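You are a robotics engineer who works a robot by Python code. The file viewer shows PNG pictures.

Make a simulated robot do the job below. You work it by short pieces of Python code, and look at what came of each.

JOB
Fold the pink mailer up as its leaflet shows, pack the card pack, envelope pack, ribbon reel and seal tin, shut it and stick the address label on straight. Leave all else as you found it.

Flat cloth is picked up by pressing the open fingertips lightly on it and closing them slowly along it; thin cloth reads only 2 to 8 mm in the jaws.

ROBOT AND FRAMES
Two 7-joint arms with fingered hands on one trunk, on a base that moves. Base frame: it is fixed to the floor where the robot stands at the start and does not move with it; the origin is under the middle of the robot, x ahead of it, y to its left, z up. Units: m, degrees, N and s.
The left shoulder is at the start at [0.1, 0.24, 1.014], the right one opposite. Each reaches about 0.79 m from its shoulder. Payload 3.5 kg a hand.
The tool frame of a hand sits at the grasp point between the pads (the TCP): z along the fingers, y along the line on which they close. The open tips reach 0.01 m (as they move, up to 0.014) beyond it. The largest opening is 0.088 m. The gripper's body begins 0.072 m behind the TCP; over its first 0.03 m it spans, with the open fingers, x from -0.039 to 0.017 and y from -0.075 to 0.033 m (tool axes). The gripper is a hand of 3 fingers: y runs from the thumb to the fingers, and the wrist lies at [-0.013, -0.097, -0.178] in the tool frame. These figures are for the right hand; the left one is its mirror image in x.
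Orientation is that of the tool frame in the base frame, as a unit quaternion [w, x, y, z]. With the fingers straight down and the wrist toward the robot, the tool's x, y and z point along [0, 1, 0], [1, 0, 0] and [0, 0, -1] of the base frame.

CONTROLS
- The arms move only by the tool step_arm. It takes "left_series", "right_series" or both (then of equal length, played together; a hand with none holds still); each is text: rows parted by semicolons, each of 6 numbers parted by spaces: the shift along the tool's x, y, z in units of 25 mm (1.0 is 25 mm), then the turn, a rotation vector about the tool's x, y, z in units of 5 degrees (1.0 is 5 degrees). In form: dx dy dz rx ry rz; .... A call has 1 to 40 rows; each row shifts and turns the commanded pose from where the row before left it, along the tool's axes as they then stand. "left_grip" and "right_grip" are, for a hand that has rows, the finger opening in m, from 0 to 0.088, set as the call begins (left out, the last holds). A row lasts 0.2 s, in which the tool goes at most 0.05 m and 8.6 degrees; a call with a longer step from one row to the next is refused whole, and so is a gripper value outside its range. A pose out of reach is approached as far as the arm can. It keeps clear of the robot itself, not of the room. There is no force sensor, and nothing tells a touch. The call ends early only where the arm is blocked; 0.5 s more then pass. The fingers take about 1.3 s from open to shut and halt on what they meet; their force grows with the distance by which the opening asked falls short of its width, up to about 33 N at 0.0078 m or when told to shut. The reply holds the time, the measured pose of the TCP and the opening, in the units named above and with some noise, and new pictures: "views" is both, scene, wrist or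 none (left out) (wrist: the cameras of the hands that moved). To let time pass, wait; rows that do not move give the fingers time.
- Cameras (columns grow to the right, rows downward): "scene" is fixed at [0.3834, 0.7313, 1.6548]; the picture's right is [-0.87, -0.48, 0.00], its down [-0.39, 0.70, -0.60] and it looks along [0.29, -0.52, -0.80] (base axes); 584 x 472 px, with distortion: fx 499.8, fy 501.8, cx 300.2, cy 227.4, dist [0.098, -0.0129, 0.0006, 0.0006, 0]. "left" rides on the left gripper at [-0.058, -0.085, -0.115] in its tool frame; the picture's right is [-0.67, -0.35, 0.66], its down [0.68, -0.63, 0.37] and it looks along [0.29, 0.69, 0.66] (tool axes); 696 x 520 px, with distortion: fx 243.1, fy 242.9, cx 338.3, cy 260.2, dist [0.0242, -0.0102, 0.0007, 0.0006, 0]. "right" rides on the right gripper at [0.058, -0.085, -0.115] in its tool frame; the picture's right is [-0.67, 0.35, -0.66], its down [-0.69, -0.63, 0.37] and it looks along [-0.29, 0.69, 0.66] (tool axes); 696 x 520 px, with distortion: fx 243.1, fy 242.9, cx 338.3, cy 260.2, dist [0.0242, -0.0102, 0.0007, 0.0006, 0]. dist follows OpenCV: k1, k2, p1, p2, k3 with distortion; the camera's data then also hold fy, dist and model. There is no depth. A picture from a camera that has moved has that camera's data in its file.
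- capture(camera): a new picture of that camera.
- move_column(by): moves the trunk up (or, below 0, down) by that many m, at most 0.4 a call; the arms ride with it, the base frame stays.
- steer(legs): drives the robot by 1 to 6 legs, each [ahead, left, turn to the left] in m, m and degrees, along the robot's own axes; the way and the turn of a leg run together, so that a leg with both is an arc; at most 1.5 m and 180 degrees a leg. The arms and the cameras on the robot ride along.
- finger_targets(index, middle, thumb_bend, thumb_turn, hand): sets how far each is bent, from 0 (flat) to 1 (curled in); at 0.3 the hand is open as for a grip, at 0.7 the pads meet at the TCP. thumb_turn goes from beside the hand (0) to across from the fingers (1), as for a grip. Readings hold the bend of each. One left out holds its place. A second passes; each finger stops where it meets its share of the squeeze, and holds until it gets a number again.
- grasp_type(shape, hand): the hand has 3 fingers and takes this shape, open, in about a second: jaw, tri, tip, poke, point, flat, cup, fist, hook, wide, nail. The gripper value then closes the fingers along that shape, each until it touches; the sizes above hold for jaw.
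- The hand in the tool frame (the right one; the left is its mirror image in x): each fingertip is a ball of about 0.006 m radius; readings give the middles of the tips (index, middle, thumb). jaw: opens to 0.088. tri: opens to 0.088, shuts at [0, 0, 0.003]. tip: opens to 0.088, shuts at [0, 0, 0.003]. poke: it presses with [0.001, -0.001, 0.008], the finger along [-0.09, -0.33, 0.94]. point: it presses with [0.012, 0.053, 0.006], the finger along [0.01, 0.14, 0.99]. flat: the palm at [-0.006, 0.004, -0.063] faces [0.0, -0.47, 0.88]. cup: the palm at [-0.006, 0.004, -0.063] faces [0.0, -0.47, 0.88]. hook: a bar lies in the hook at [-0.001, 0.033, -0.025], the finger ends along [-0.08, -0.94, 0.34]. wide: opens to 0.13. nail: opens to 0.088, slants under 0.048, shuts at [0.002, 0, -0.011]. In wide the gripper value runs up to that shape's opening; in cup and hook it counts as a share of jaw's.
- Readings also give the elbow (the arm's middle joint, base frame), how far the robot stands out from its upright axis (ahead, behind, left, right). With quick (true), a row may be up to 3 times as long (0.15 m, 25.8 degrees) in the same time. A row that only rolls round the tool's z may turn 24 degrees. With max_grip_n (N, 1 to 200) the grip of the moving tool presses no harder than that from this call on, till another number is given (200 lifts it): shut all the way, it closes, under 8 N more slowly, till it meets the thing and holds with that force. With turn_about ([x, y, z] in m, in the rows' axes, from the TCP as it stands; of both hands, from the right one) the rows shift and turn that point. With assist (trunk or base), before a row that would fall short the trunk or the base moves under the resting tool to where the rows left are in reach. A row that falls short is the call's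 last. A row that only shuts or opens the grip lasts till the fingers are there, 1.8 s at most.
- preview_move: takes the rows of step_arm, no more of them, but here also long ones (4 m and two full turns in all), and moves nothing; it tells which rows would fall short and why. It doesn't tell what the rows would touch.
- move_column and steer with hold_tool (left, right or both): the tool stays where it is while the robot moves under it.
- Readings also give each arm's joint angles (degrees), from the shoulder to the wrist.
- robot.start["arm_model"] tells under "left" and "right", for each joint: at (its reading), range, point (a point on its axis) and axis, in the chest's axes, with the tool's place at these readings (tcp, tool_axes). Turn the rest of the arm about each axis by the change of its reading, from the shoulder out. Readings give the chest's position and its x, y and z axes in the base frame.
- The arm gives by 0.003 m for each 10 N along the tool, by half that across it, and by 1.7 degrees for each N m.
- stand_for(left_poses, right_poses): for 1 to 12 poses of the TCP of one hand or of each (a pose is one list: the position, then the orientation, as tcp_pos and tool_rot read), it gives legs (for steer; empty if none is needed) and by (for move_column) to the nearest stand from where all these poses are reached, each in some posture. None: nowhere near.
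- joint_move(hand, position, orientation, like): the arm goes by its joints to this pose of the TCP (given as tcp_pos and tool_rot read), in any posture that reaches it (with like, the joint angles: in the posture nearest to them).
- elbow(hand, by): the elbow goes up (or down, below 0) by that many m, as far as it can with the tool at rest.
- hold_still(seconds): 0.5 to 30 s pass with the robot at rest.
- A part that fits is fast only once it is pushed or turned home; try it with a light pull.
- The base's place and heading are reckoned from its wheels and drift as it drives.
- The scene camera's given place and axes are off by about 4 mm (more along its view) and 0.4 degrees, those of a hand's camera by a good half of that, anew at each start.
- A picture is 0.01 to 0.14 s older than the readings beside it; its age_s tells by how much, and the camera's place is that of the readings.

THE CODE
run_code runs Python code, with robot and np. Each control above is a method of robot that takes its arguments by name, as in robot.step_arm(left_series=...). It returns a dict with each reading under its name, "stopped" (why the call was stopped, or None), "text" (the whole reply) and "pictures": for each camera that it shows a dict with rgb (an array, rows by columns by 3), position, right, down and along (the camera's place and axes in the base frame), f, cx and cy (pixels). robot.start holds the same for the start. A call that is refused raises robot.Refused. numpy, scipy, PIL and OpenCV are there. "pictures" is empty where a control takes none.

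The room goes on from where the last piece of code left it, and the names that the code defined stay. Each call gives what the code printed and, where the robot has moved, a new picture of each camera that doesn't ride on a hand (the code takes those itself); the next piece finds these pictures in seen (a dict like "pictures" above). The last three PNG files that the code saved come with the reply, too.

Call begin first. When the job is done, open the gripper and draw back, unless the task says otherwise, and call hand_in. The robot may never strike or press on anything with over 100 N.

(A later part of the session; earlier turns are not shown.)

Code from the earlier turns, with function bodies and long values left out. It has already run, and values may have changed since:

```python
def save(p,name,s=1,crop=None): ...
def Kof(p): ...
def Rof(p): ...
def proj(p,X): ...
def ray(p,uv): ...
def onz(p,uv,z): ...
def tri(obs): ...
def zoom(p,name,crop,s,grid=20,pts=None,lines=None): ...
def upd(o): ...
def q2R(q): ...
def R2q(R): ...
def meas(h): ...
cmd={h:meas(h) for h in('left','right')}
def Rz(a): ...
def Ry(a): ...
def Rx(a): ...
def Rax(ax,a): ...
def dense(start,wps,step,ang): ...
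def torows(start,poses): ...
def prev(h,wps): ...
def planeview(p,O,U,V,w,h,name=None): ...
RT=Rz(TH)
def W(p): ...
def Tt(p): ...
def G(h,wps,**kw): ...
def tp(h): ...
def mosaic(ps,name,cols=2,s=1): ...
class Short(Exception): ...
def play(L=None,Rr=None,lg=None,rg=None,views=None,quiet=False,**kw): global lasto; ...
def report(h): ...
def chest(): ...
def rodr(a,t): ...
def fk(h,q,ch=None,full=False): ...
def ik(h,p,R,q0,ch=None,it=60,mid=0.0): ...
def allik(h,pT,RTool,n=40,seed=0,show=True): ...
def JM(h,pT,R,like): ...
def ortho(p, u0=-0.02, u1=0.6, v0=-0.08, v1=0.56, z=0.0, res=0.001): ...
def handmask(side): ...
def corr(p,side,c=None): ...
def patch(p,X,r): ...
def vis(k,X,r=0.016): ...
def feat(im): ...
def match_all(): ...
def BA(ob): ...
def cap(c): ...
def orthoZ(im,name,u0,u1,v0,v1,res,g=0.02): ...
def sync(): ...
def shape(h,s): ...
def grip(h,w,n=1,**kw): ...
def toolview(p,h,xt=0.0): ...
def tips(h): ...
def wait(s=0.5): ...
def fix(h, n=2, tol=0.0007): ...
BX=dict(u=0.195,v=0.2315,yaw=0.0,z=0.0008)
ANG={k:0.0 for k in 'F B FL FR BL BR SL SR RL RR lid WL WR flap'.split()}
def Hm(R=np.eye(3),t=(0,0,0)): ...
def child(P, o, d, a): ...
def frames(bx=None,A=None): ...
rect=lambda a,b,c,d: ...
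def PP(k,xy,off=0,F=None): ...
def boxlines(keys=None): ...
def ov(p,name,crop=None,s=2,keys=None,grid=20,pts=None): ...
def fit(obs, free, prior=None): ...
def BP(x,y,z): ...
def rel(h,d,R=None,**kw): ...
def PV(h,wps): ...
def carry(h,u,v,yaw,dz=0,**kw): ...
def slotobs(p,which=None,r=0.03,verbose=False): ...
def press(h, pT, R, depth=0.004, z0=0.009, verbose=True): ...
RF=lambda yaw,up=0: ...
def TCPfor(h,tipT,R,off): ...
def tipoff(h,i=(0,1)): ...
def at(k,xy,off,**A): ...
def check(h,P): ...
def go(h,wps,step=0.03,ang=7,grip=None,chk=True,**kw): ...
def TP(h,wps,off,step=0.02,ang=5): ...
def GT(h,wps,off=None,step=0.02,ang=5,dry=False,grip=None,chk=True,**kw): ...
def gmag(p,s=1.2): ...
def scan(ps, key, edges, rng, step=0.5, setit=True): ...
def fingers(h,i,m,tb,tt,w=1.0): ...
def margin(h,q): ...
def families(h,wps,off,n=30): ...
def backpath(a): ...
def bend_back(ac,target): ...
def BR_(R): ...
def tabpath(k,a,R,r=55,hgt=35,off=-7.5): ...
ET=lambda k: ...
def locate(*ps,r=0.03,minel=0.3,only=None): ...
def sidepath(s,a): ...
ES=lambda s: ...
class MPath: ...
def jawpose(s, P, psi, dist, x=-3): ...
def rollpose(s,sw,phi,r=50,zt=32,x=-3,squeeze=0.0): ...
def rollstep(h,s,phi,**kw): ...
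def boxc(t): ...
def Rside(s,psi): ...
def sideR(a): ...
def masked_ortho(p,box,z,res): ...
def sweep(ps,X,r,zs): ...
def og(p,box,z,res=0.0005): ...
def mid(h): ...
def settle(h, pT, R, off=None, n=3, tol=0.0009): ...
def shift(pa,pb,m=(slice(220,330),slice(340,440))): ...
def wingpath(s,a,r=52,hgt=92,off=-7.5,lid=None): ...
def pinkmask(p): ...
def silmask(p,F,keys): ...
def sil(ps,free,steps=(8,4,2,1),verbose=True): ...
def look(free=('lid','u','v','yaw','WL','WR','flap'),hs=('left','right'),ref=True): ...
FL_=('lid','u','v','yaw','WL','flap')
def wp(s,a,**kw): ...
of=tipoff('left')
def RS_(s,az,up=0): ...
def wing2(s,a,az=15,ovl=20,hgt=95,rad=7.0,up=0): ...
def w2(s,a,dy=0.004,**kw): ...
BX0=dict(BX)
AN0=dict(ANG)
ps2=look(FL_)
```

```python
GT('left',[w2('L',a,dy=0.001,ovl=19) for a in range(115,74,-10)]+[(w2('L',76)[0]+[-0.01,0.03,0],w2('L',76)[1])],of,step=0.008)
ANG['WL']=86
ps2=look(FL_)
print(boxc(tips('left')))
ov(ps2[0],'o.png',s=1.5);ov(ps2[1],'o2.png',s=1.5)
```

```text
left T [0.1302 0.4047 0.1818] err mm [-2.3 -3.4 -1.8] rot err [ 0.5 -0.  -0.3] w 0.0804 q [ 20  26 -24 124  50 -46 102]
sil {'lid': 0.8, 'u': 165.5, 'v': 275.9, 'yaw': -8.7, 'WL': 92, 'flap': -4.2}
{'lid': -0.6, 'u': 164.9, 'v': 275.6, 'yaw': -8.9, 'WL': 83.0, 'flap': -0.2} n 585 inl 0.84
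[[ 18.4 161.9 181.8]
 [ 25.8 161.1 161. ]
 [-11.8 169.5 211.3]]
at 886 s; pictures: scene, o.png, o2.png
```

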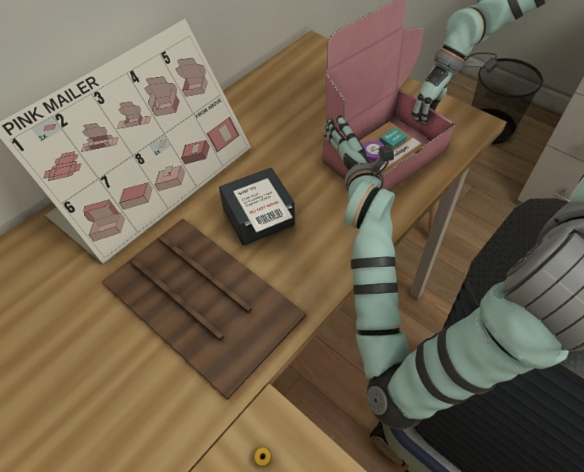

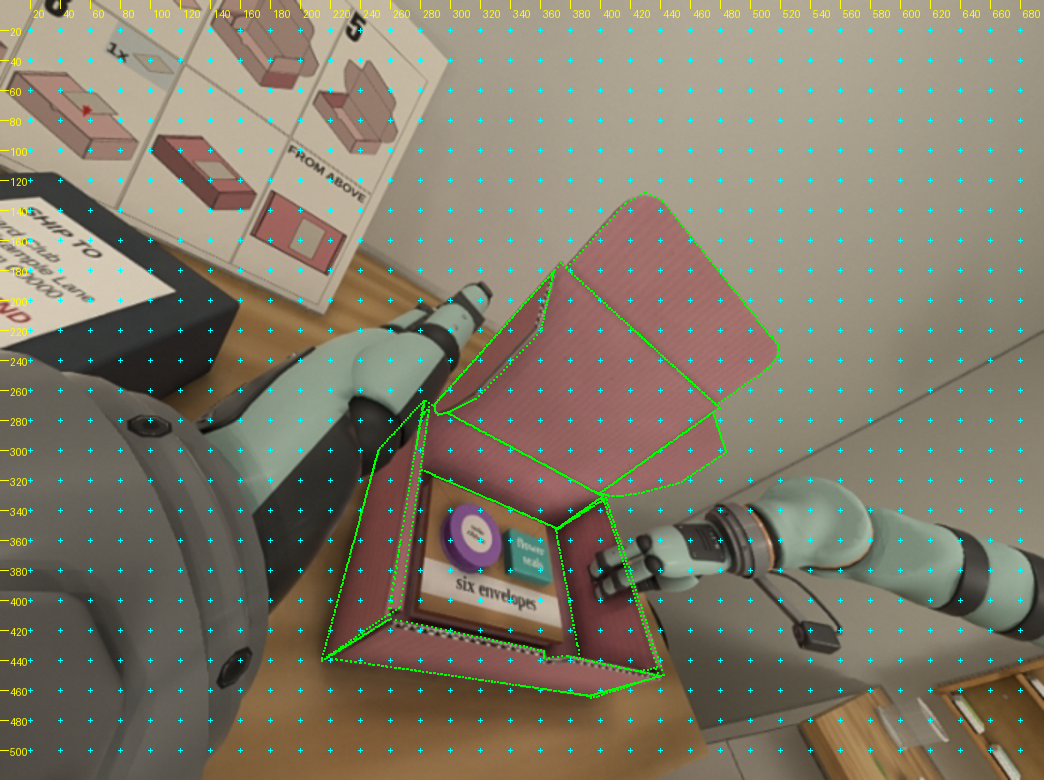

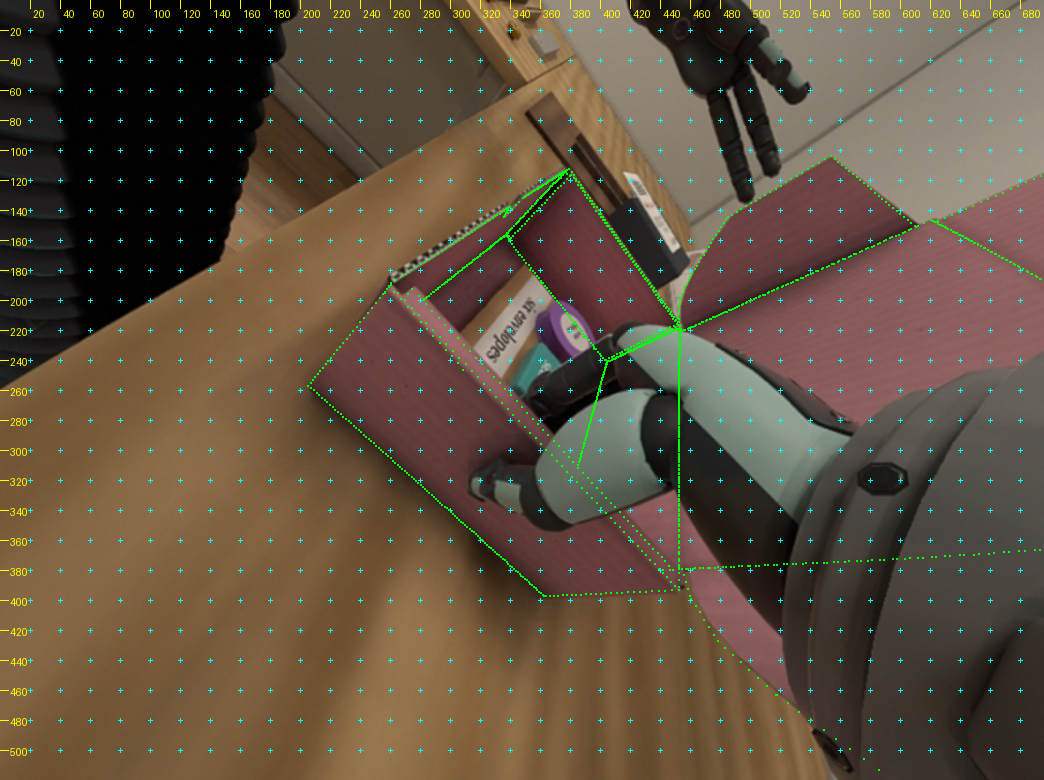

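```python
GT('left',[w2('L',a,dy=0.001,ovl=19) for a in (76,90,100,110,120,126,131)],of,step=0.007)
ANG['WL']=130
ps2=look(FL_)
GT('left',[w2('L',a,dy=0.001,ovl=19) for a in range(120,74,-10)]+[(w2('L',76)[0]+[-0.01,0.03,0],w2('L',76)[1])],of,step=0.008)
ANG['WL']=88
ps2=[cap('left'),cap('right')];refine(ps2,list(FL_),radii=(4,3))
ov(ps2[0],'o.png',(240,100,520,340),s=4);ov(ps2[1],'o2.png',(420,60,696,260),s=4)
```

```text
left T [0.1363 0.329  0.1824] err mm [-3.1 -2.7 -1.2] rot err [ 0.5 -0.1  0.2] w 0.0804 q [ 24  12 -29 118  38 -51 105]
sil {'lid': -0.6, 'u': 165.9, 'v': 275.6, 'yaw': -9.3, 'WL': 122, 'flap': 1.8}
{'lid': -0.7, 'u': 165.7, 'v': 274.7, 'yaw': -9.1, 'WL': 122.1, 'flap': 0.9} n 495 inl 0.84
left T [0.1307 0.4048 0.1829] err mm [-1.8 -3.3 -0.7] rot err [ 0.3 -0.1 -0.1] w 0.0804 q [ 20  26 -24 124  50 -46 102]
{'lid': -1.1, 'u': 165.7, 'v': 274.9, 'yaw': -8.9, 'WL': 86.1, 'flap': 1.0} n 582 inl 0.85
at 893 s; pictures: scene, o.png, o2.png
```

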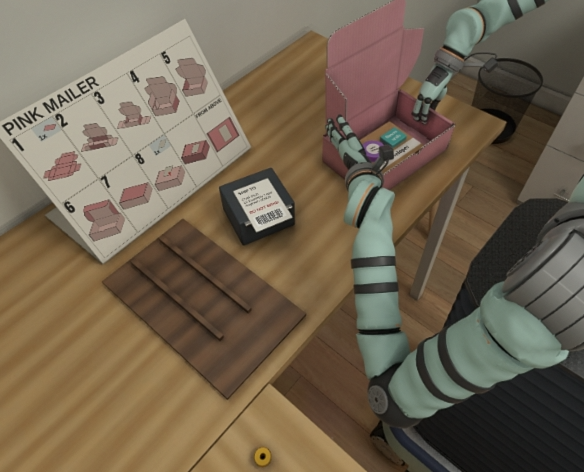

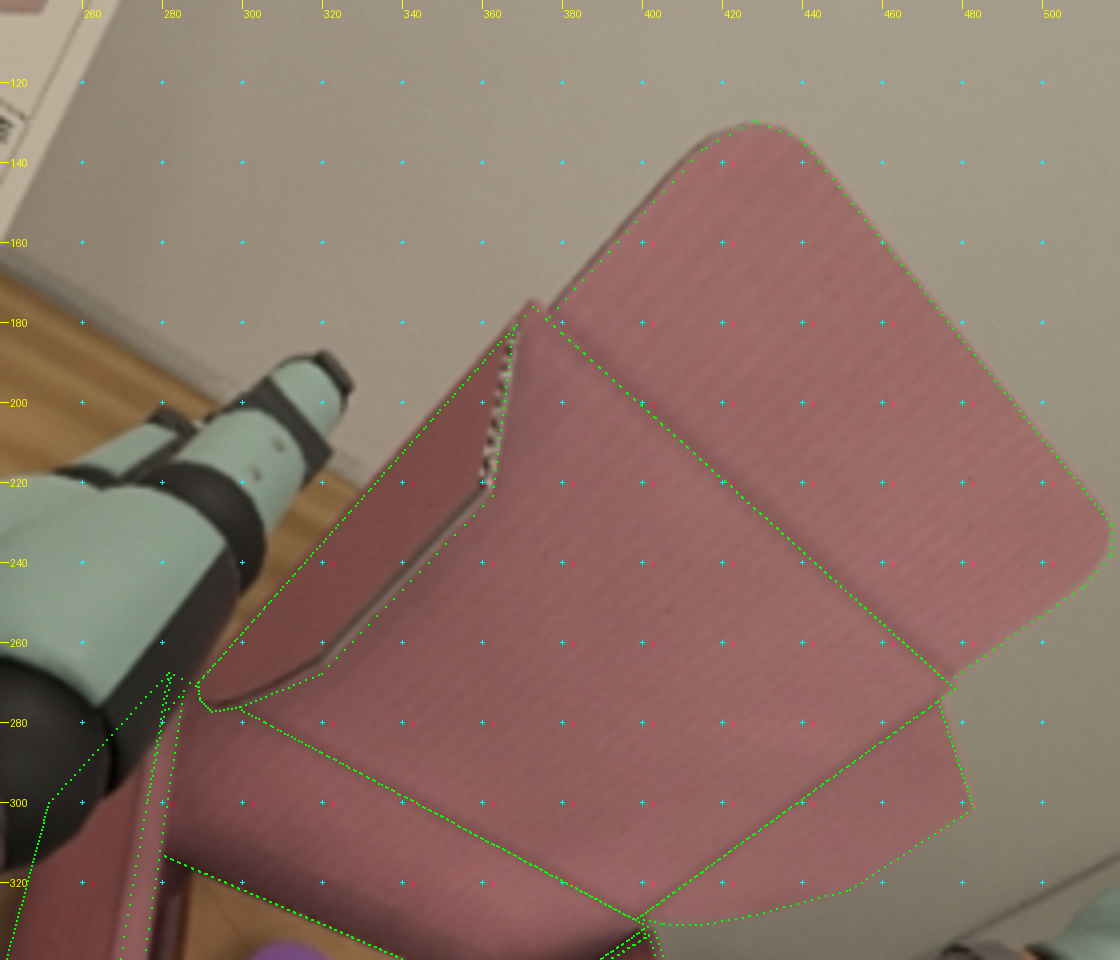

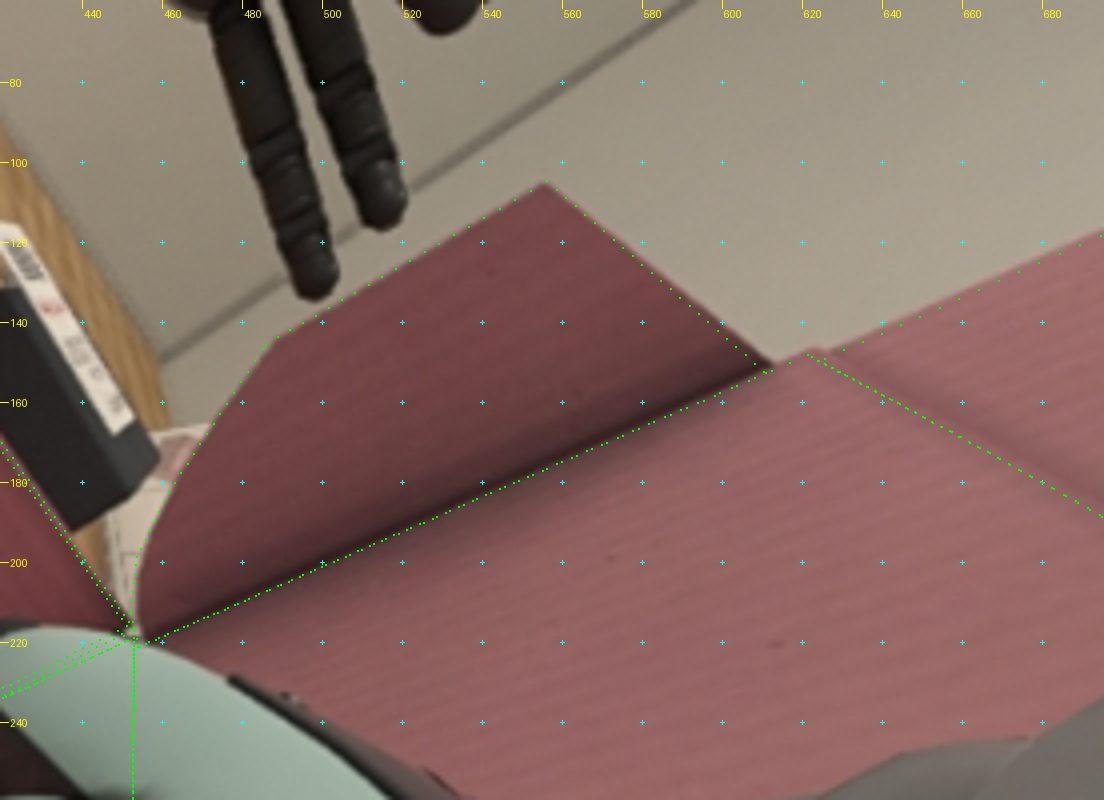

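```python
BX0=dict(BX);AN0=dict(ANG)
GT('left',[w2('L',a,dy=0.001,ovl=17) for a in (76,90,100,110,120,128,135)],of,step=0.007)
ANG['WL']=128
ps2=look(FL_)
GT('left',[w2('L',a,dy=0.001,ovl=17) for a in range(120,74,-10)]+[(w2('L',76)[0]+[-0.01,0.03,0],w2('L',76)[1])],of,step=0.008)
ANG['WL']=90
ps2=[cap('left'),cap('right')];refine(ps2,list(FL_),radii=(4,3))
ov(ps2[0],'o.png',(240,100,520,340),s=4)
```

```text
left T [0.1448 0.3238 0.1837] err mm [-2.6 -3.8 -1.3] rot err [ 0.7 -0.   0.2] w 0.0804 q [ 26  12 -29 116  40 -50 104]
sil {'lid': -0.1, 'u': 170.7, 'v': 274.9, 'yaw': -11.7, 'WL': 126, 'flap': -1.0}
{'lid': -0.2, 'u': 170.2, 'v': 274.3, 'yaw': -11.4, 'WL': 126.3, 'flap': -1.4} n 488 inl 0.84
left T [0.1402 0.4038 0.1857] err mm [-1.3 -4.4  0.5] rot err [ 0.6  0.1 -0.1] w 0.0804 q [ 22  28 -25 122  52 -45 102]
{'lid': -1.1, 'u': 170.3, 'v': 274.9, 'yaw': -11.2, 'WL': 90.2, 'flap': -0.9} n 575 inl 0.84
at 899 s; pictures: scene, o.png
```

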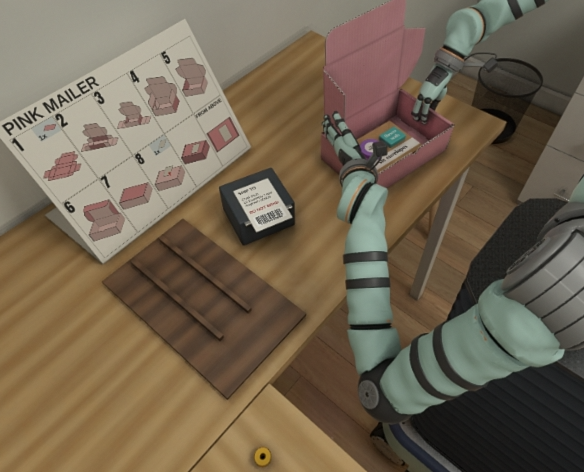

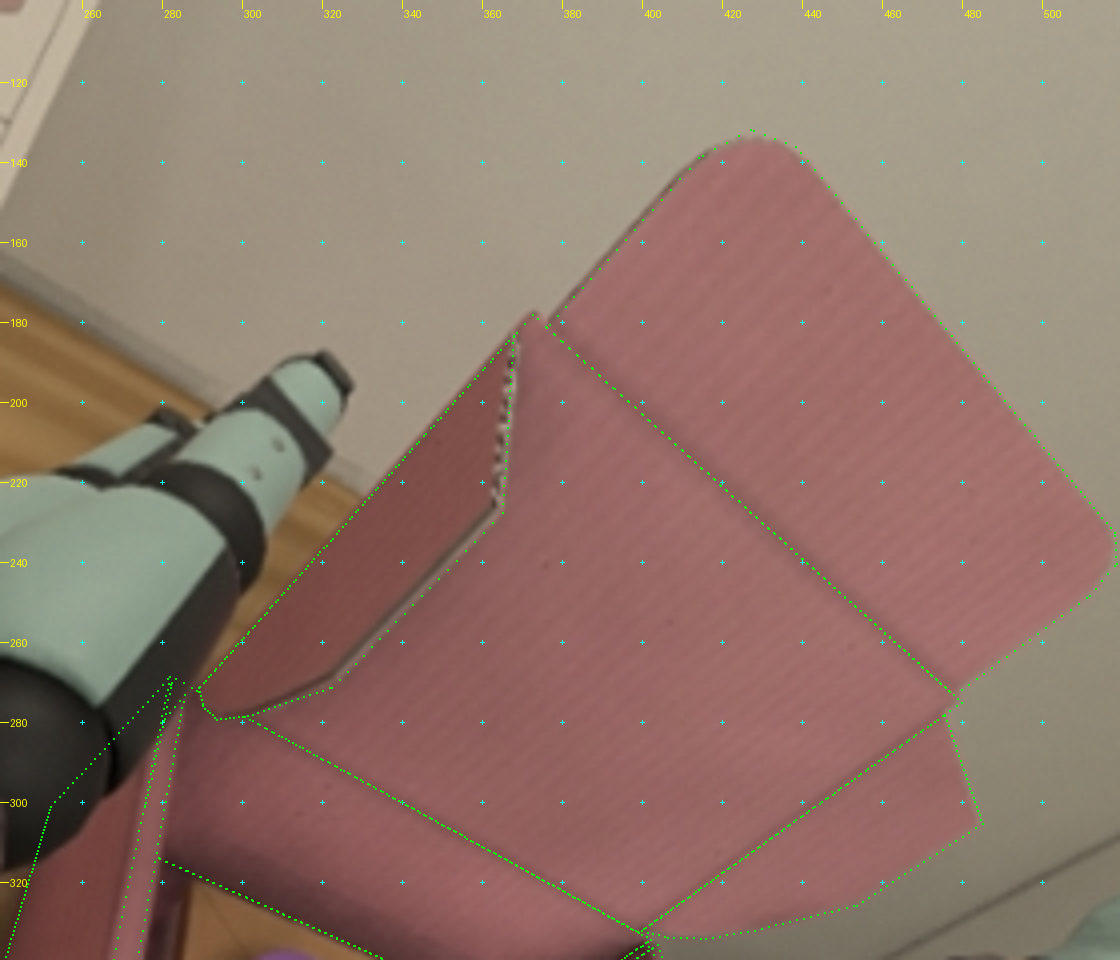

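```python
grip('right',0.04,3,max_grip_n=200)
rel('right',(0,0,0.055),step=0.012,quiet=True)
p_,R_=Tt(cmd['right'][0]),RT.T@cmd['right'][1]
G('right',[(p_+[-0.06,-0.08,0.06],R_)],step=0.018)
shape('right','flat')
ofr=tipoff('right')
ps2=look(('lid','u','v','yaw','WR'))
Ra=RS_('L',20,-25)
om_=tipoff('left',(1,))
print(GT('left',[(BP(30,165,80),Ra),(BP(35,140,48),Ra)],om_,dry=True))
p=BP(35,128,48)
for nm,o_ in (('index',tipoff('left',(0,))),('thumb',tipoff('left',(2,))),('wrist',np.array([0.013,-0.097,-0.178])),('handlow',np.array([0.024,0.0,-0.07]))): print(nm,boxc(p+Ra@(o_-om_)))
fam=families('right',[wing2('R',a,up=-10) for a in range(0,131,20)],ofr)
p,R=wing2('R',0,up=-10)
print(boxc(tips('right')))
GT('right',[(p+[-0.12,-0.05,0.03],R),(p+[-0.02,-0.04,0],R),(p+[0,-0.02,0],R)]+[wing2('R',a,up=-10) for a in range(0,131,10)],ofr,dry=True)
```

```text
right T [0.1398 0.162  0.0468] err mm [-1.4 -3.1 -2.8] rot err [-0.2 -0.1 -0.1] w 0.0395 q [  89   73 -109   98  -43   40   87]
right T [0.0809 0.0781 0.1646] err mm [-0.3 -7.   0. ] rot err [-0.2 -0.1 -0. ] w 0.0395 q [ 102   98 -111  110  -52   60   84]
flat [0.05, 0.04, 0.33, 0.19] [[0.0086, 0.0768, -0.0167], [-0.0092, 0.0847, -0.0105], [0.0375, 0.0452, -0.0377]]
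sil {'lid': -1.1, 'u': 170.3, 'v': 275.9, 'yaw': -11.2, 'WR': 0.0}
{'lid': -1.0, 'u': 170.3, 'v': 275.8, 'yaw': -11.2, 'WR': -0.1} n 572 inl 0.83
ok
True
index [ 35.2 128.9  68.9]
thumb [ 12.2 136.6 106.6]
wrist [-152.   255.   145.8]
handlow [-57.3 167.6  78.2]
11 [  6  66 -12 116  58 -10 104] [  3  41  -8 132  43 -38 114] min|q6| 10 elbow [-0.24 -0.12  0.21] [-0.27 -0.04  0.11]
11 [  7  27  15 116  84 -56  76] [  2  14   6 132  63 -59  88] min|q6| 55 elbow [-0.24  0.01  0.08] [-0.27  0.08  0.05]
11 [   4   52   -1  116 -115   26 -110] [   2   35   -5  132 -153   42  -96] min|q6| 25 elbow [-0.25 -0.08  0.16] [-0.27 -0.02  0.09]
9 [ 18  83 -35 117 112  14  50] [ 32  81 -54 134 136  38   9] min|q6| 14 elbow [-0.21 -0.14  0.3 ] [-0.18 -0.13  0.29]
9 [  25   87  -45  117  -64  -19 -114] [  35   82  -58  134  -26  -40 -147] min|q6| 19 elbow [-0.2  -0.14  0.32] [-0.17 -0.13  0.3 ]
9 [ 42  91 -66 118 101  28  61] [ 47  84 -72 134 127  44  19] min|q6| 28 elbow [-0.19 -0.14  0.35] [-0.16 -0.13  0.33]
[[ -63.7 -135.8  184.2]
 [ -46.5 -126.3  178.4]
 [ -90.1 -170.4  203.7]]
ok
at 906 s; pictures: scene
```

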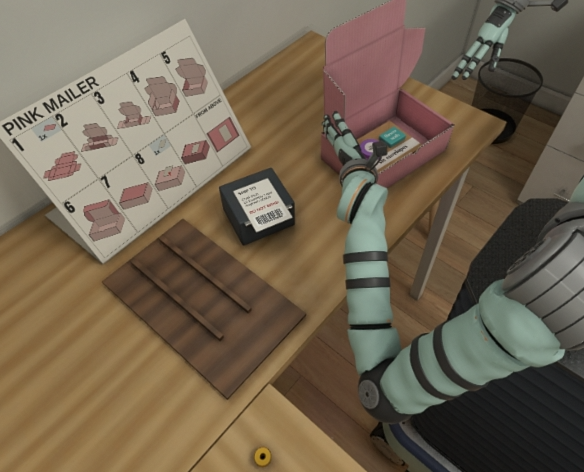

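```python
GT('left',[(BP(25,165,90),Ra),(BP(35,142,48),Ra)],om_,step=0.012,ang=4)
settle('left',BP(35,131,48),Ra,off=om_,n=2)
print(boxc(tips('left')))
p,R=wing2('R',0,up=-10)
GT('right',[(p+[-0.13,-0.06,0.03],R)],ofr,step=0.015,ang=4)
ps2=look(('lid','u','v','yaw','WR'))
p,R=wing2('R',0,up=-10)
GT('right',[(p+[-0.04,-0.04,0],R),(p+[0,-0.025,0],R)],ofr,step=0.012,ang=4)
settle('right',p+[0,-0.008,0],R,off=ofr,n=2)
ps2=look(('lid','u','v','yaw','WR'))
print(boxc(tips('right')),boxc(tips('left')))
ov(ps2[0],'o.png',s=1.5);ov(ps2[1],'o2.png',s=1.5)
```

```text
left T [0.1504 0.3893 0.0851] err mm [-1.  -2.2 -1. ] rot err [ 0.4 -0.2 -0.3] w 0.0804 q [ 28  31 -34 106  67 -44  94]
settled [-0.8  0.2  1.8] [-0.2  0.   0.2]
[[ 34.4 132.   70.7]
 [ 34.2 131.1  49.8]
 [ 11.4 139.8 108.3]]
right T [0.0456 0.0599 0.2089] err mm [-1.3 -5.4 -3.2] rot err [ 0.4  0.  -0.1] w 0.0808 q [  76  120 -120  132   62   46   82]
sil {'lid': -1.0, 'u': 169.3, 'v': 274.8, 'yaw': -11.2, 'WR': -0.1}
{'lid': -1.3, 'u': 169.4, 'v': 275.1, 'yaw': -11.3, 'WR': -0.0} n 690 inl 0.87
right T [0.1743 0.0954 0.1827] err mm [-1.8 -4.1  0.6] rot err [ 0.4 -0.   0.1] w 0.0808 q [  85   94 -119  116   86   44   73]
settled [0.4 0.3 1. ] [-0.3  0.1  0.1]
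sil {'lid': -1.3, 'u': 169.4, 'v': 275.1, 'yaw': -11.3, 'WR': 2.0}
{'lid': -1.1, 'u': 169.8, 'v': 275.0, 'yaw': -11.3, 'WR': 0.4} n 591 inl 0.87
[[ 111.8 -191.8  182.8]
 [ 119.  -191.9  162.2]
 [  80.4 -200.6  212.1]] [[ 34.5 133.2  70.6]
 [ 34.4 132.2  49.7]
 [ 11.5 140.8 108.2]]
at 921 s; pictures: scene, o.png, o2.png
```

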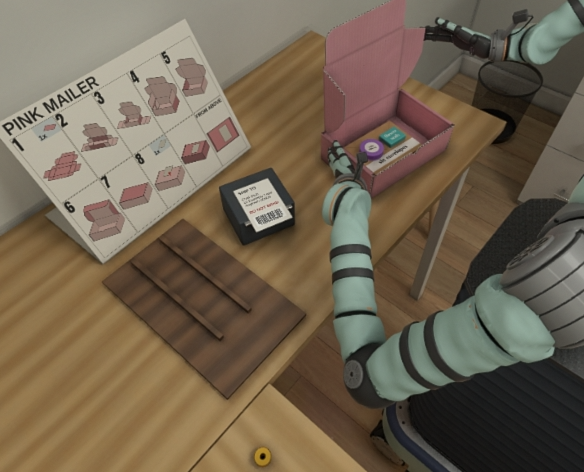

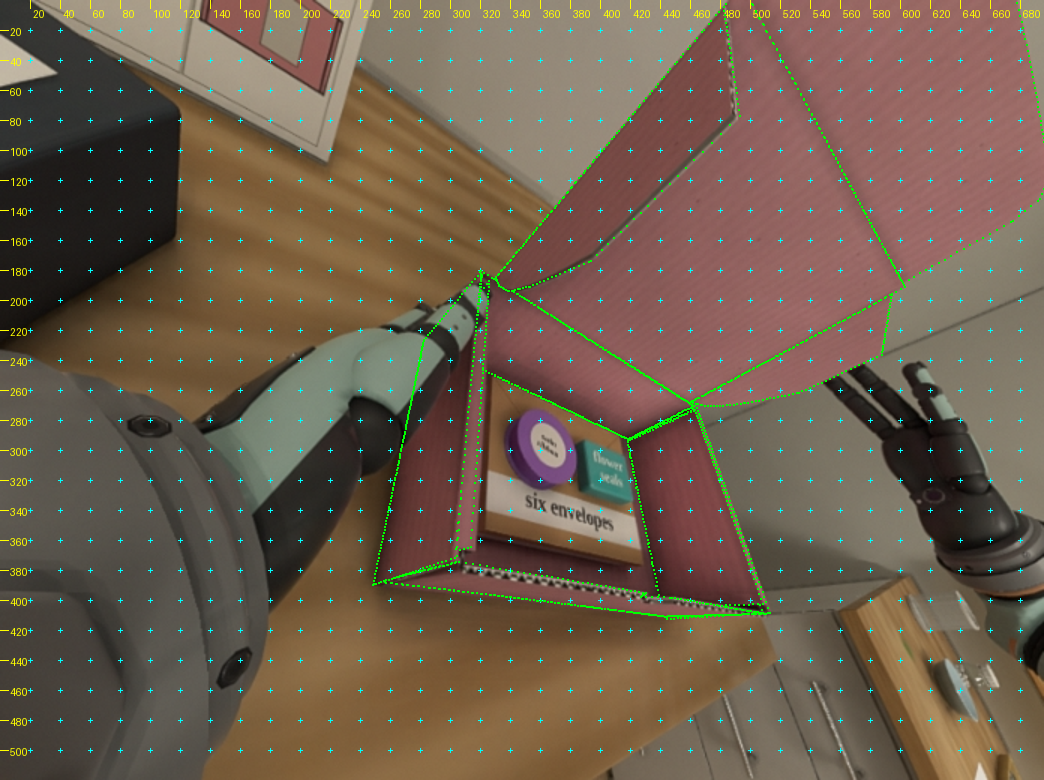

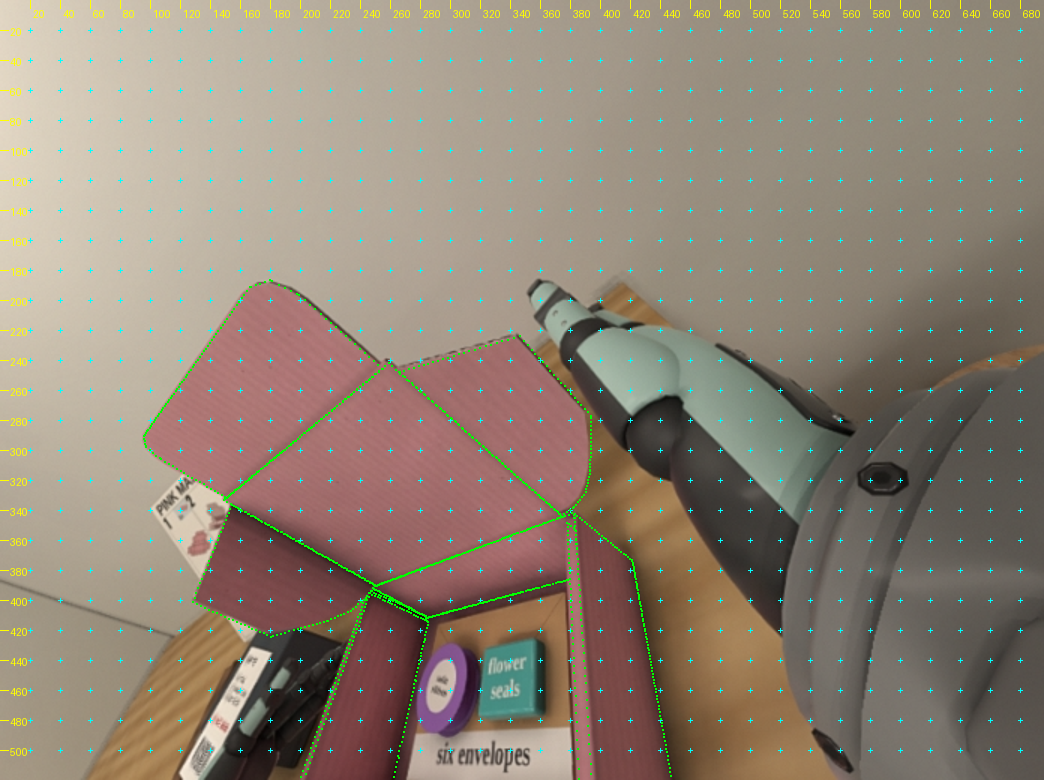

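```python
rel('left',Rz(BX['yaw'])@np.array([0,-0.0045,0]),quiet=True)
BX0=dict(BX);AN0=dict(ANG)
GT('right',[w2('R',0,dy=0.003)]+[w2('R',a,dy=0.006,ovl=22) for a in range(5,56,5)],ofr,step=0.006)
ANG['WR']=40
FR_=('lid','u','v','yaw','WR')
ps2=look(FR_)
print(boxc(tips('right')),boxc(tips('left')))
ov(ps2[0],'o.png',s=1.5);ov(ps2[1],'o2.png',s=1.5)
```

```text
right T [0.1295 0.1635 0.1857] err mm [-1.4 -5.3  0. ] rot err [ 0.1 -0.1 -0.7] w 0.0808 q [  83   93 -118  132  103   52   46]
sil {'lid': 1.9, 'u': 168.8, 'v': 279.0, 'yaw': -10.5, 'WR': 38}
{'lid': 1.4, 'u': 168.7, 'v': 279.6, 'yaw': -10.7, 'WR': 37.6} n 706 inl 0.70
[[  56.4 -160.2  183.9]
 [  61.  -157.9  164. ]
 [  24.6 -169.3  214.7]] [[ 38.  128.7  70.2]
 [ 39.1 127.3  48.8]
 [ 15.6 135.  107.5]]
at 925 s; pictures: scene, o.png, o2.png
```

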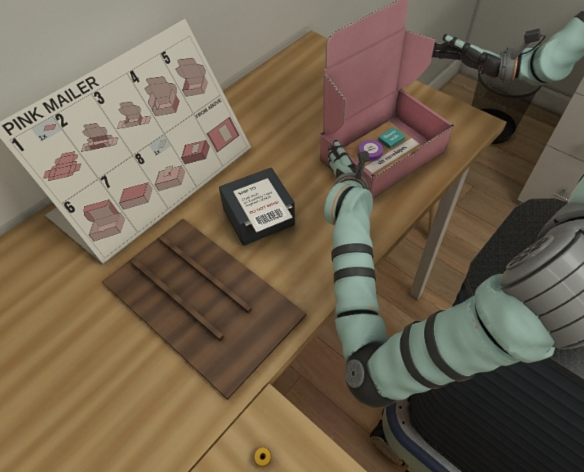

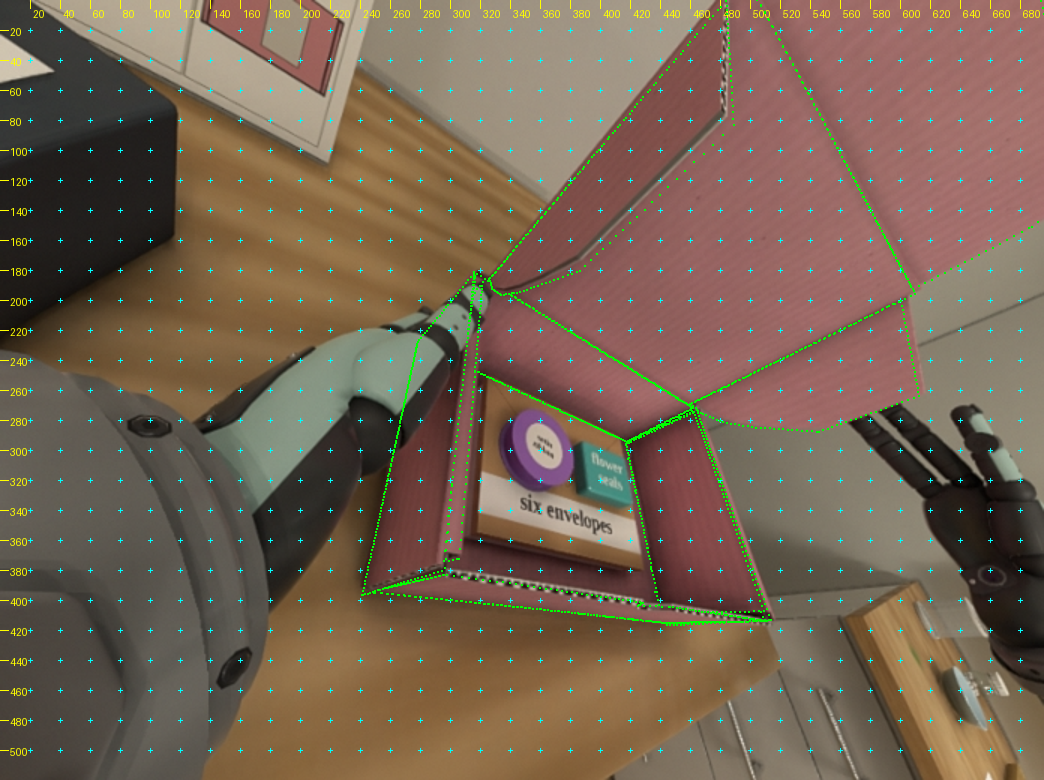

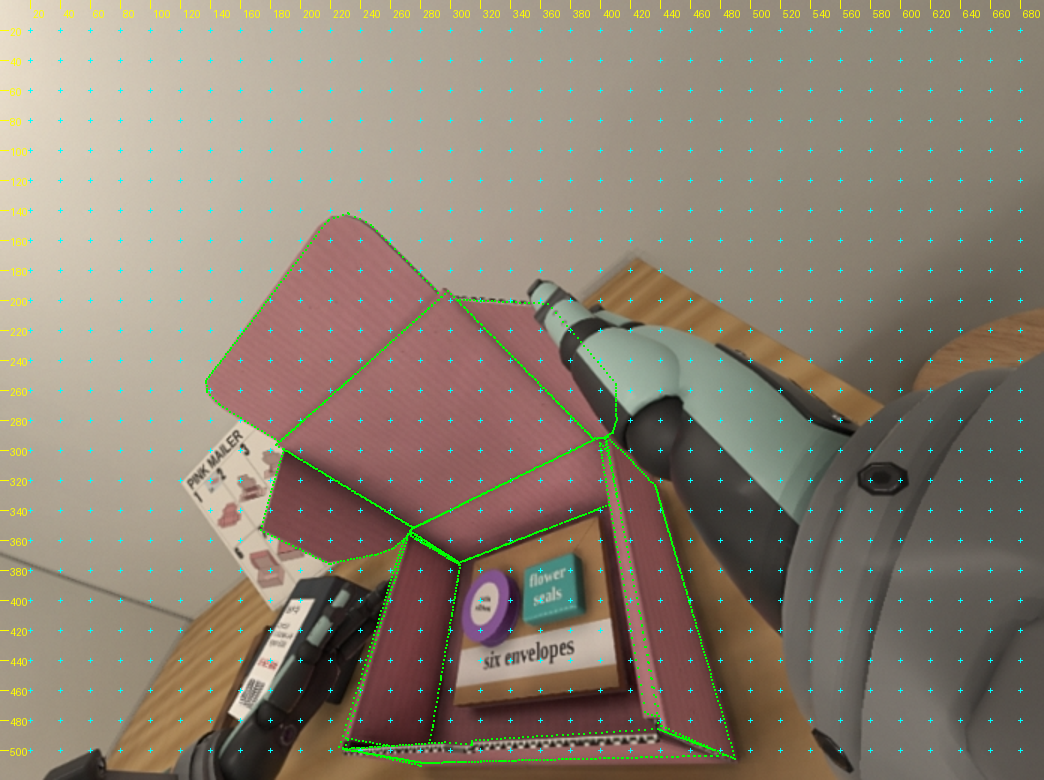

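```python
GT('right',[w2('R',a,dy=0.009,ovl=22) for a in range(60,96,5)],ofr,step=0.006)
ANG['WR']=85
ps2=look(FR_)
print(boxc(tips('right')),boxc(tips('left')))
ov(ps2[0],'o.png',s=1.5);ov(ps2[1],'o2.png',s=1.5)
```

```text
right T [0.1246 0.2057 0.1854] err mm [-0.1 -3.8  0.4] rot err [-0.  -0.2 -0.3] w 0.0 q [  84   86 -118  135  110   59   34]
sil {'lid': -0.6, 'u': 172.7, 'v': 275.6, 'yaw': -9.1, 'WR': 93}
{'lid': -0.9, 'u': 172.8, 'v': 275.8, 'yaw': -9.1, 'WR': 92.5} n 617 inl 0.83
[[  36.7 -116.7  183.8]
 [  42.7 -115.1  164.4]
 [   3.9 -125.6  214.5]] [[ 39.  126.4  70.3]
 [ 37.9 127.2  50.3]
 [ 15.6 135.5 108.2]]
at 927 s; pictures: scene, o.png, o2.png
```

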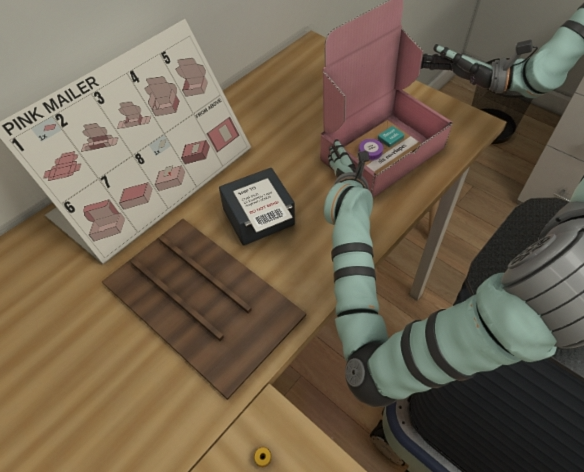

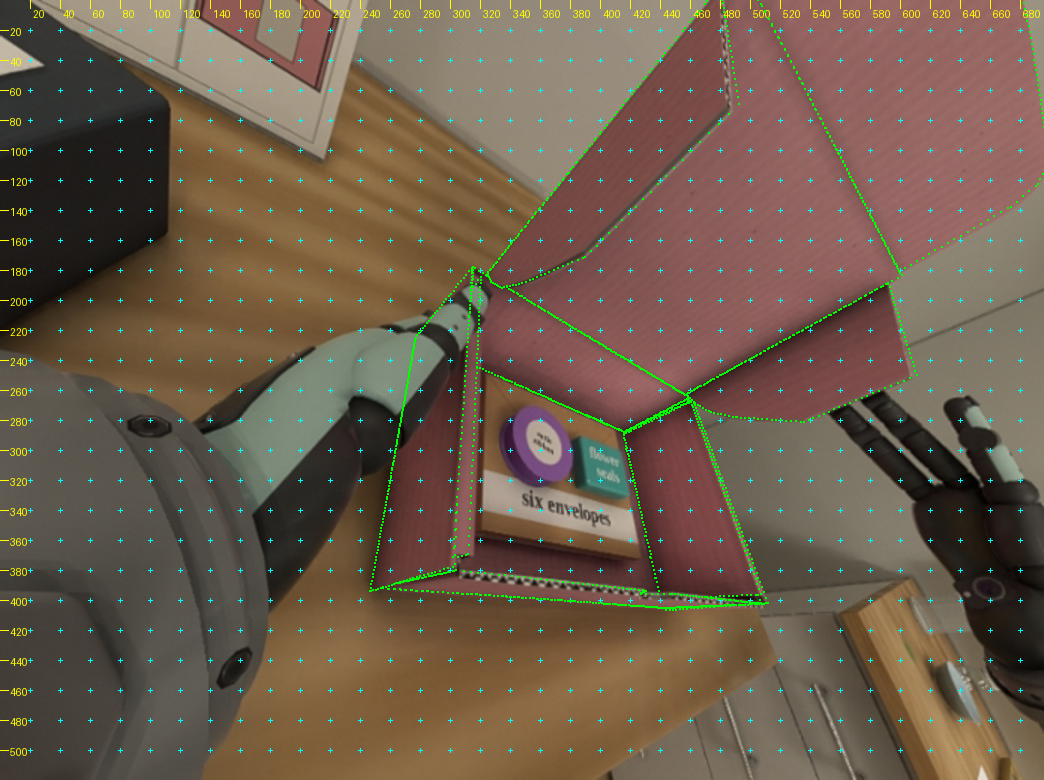

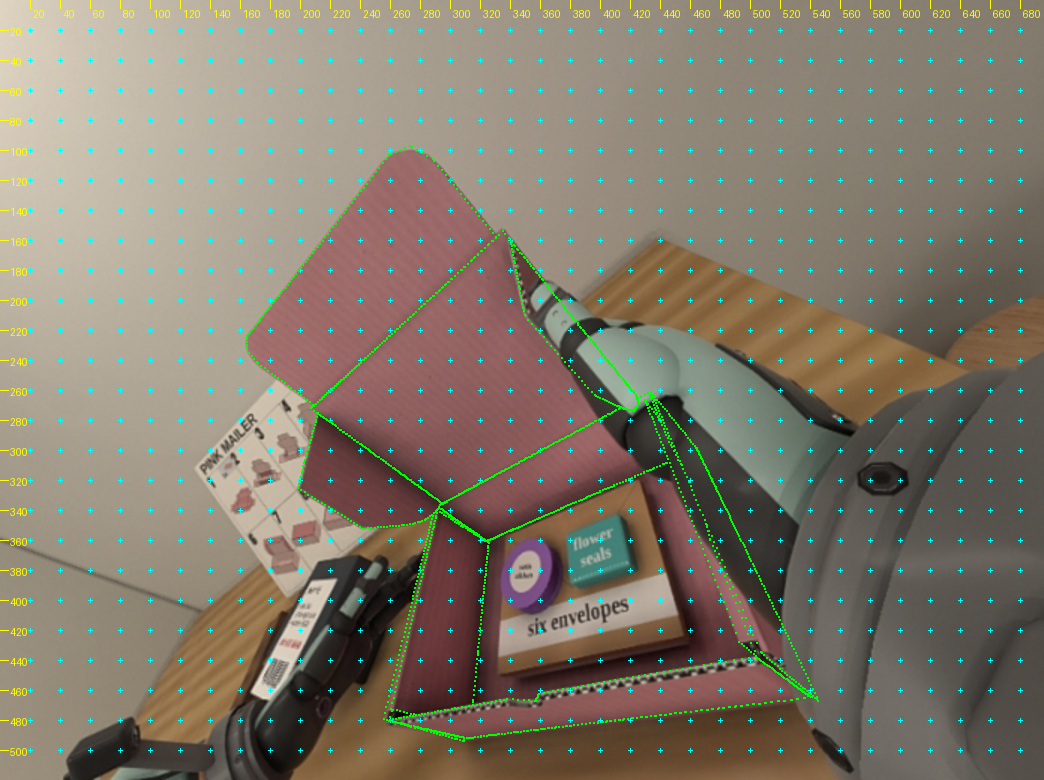

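```python
BX0=dict(BX);AN0=dict(ANG)
def w3(s,a,dy,dx=-0.003,**kw): p,R=w2(s,a,dy=dy,**kw);return p+[dx,0,0],R
GT('right',[w3('R',a,0.007,ovl=20) for a in range(100,126,5)],ofr,step=0.005)
ANG['WR']=122
ps2=look(FR_)
print(boxc(tips('right')),boxc(tips('left')))
ov(ps2[0],'o.png',s=1.5);ov(ps2[1],'o2.png',(160,80,460,340),s=4)
```

```text
right T [0.1319 0.2245 0.1842] err mm [-1.7 -5.2 -0.5] rot err [ 0.   0.1 -0.4] w 0.0805 q [  84   83 -117  134  112   58   34]
sil {'lid': -0.9, 'u': 174.8, 'v': 274.8, 'yaw': -7.9, 'WR': 116}
{'lid': -1.0, 'u': 174.9, 'v': 274.9, 'yaw': -7.9, 'WR': 115.4} n 609 inl 0.88
[[  37.1  -96.6  183.5]
 [  44.8  -98.7  163. ]
 [   5.6 -104.   213.1]] [[ 37.8 128.2  70.2]
 [ 37.8 128.3  49.5]
 [ 15.7 136.9 107.4]]
at 929 s; pictures: scene, o.png, o2.png
```

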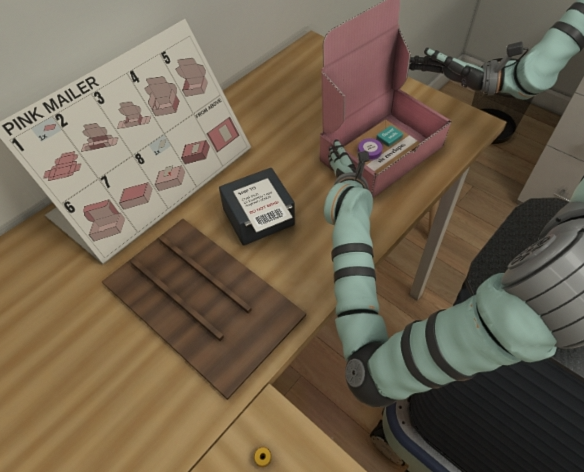

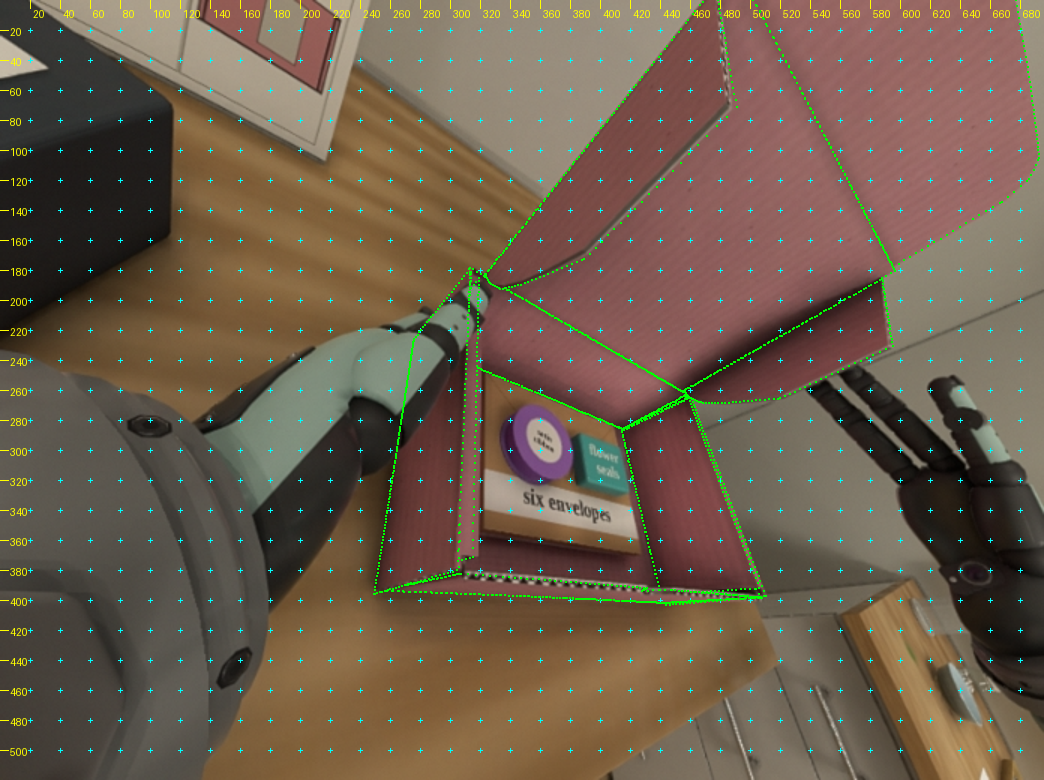

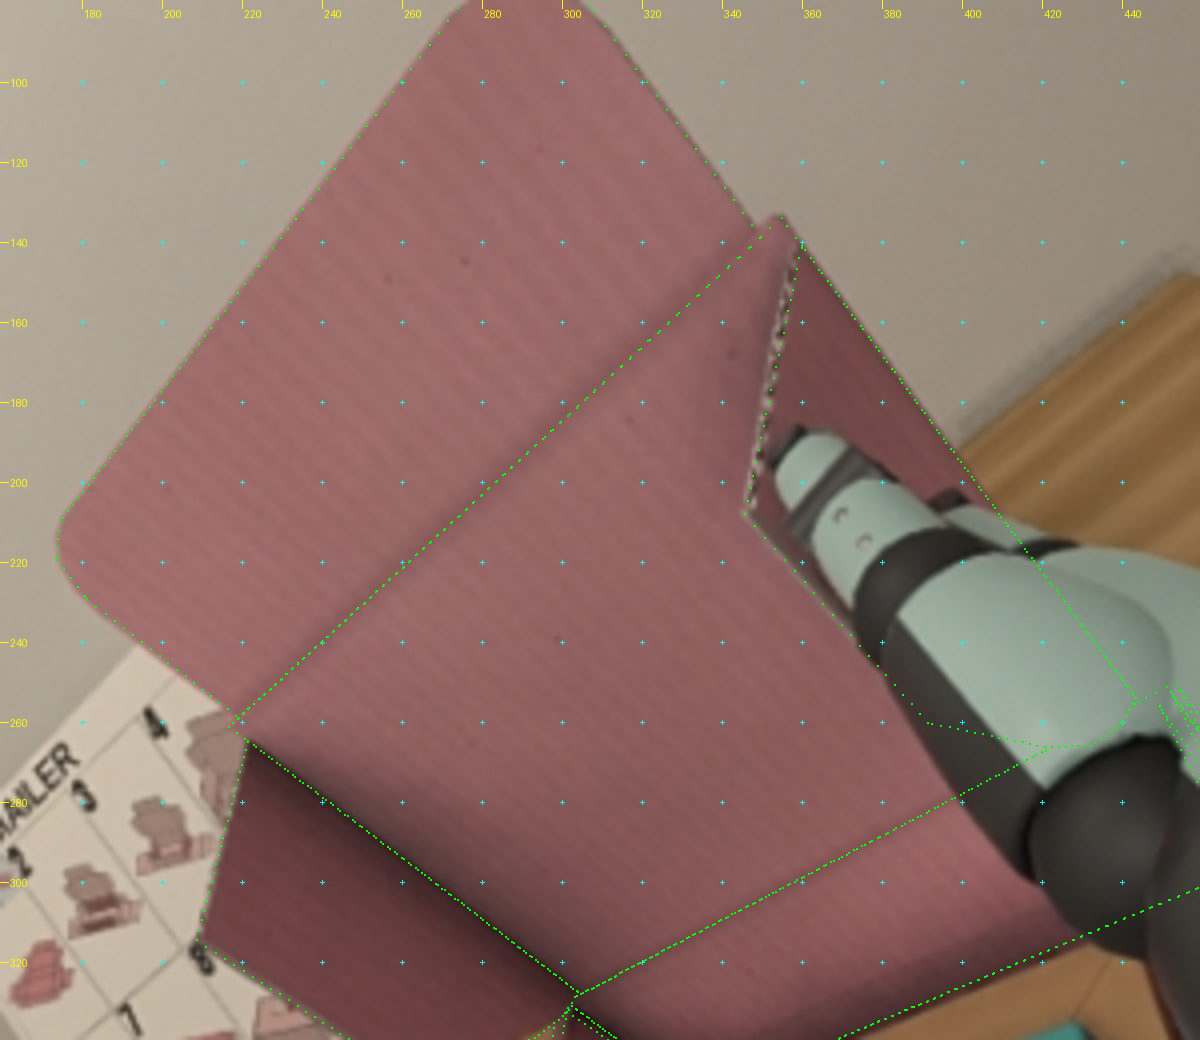

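```python
for i in range(4):
    need=127-ANG['WR']
    if need<1: break
    d=min(need,7)*0.00082
    rel('right',Rz(BX['yaw'])@np.array([0.45*d,d,0]),step=0.004,quiet=True)
    ANG['WR']+=min(need,7)*0.8
    ps2=[cap('left'),cap('right')];refine(ps2,list(FR_),radii=(6,4,3))
ov(ps2[1],'o.png',(160,80,460,340),s=3)
BX0=dict(BX);AN0=dict(ANG)
GT('right',[w3('R',a,0.006,ovl=19) for a in range(120,74,-10)]+[(w2('R',76)[0]+[-0.01,-0.03,0],w2('R',76)[1])],ofr,step=0.008)
ANG['WR']=90
ps2=[cap('left'),cap('right')];refine(ps2,list(FR_)+['WL'],radii=(6,4,3))
ov(ps2[1],'o2.png',(120,100,420,380),s=3.5)
```

```text
{'lid': -0.4, 'u': 175.3, 'v': 275.3, 'yaw': -7.9, 'WR': 124.8} n 600 inl 0.89
{'lid': -0.6, 'u': 175.9, 'v': 275.4, 'yaw': -7.6, 'WR': 126.7} n 599 inl 0.81
right T [0.1217 0.1527 0.1826] err mm [-2.6 -4.7 -2. ] rot err [ 0.3 -0.  -0.2] w 0.0805 q [  80   95 -116  129   93   47   56]
{'lid': -1.4, 'u': 175.2, 'v': 271.4, 'yaw': -6.6, 'WR': 84.6, 'WL': 88.1} n 706 inl 0.80
at 934 s; pictures: scene, o.png, o2.png
```

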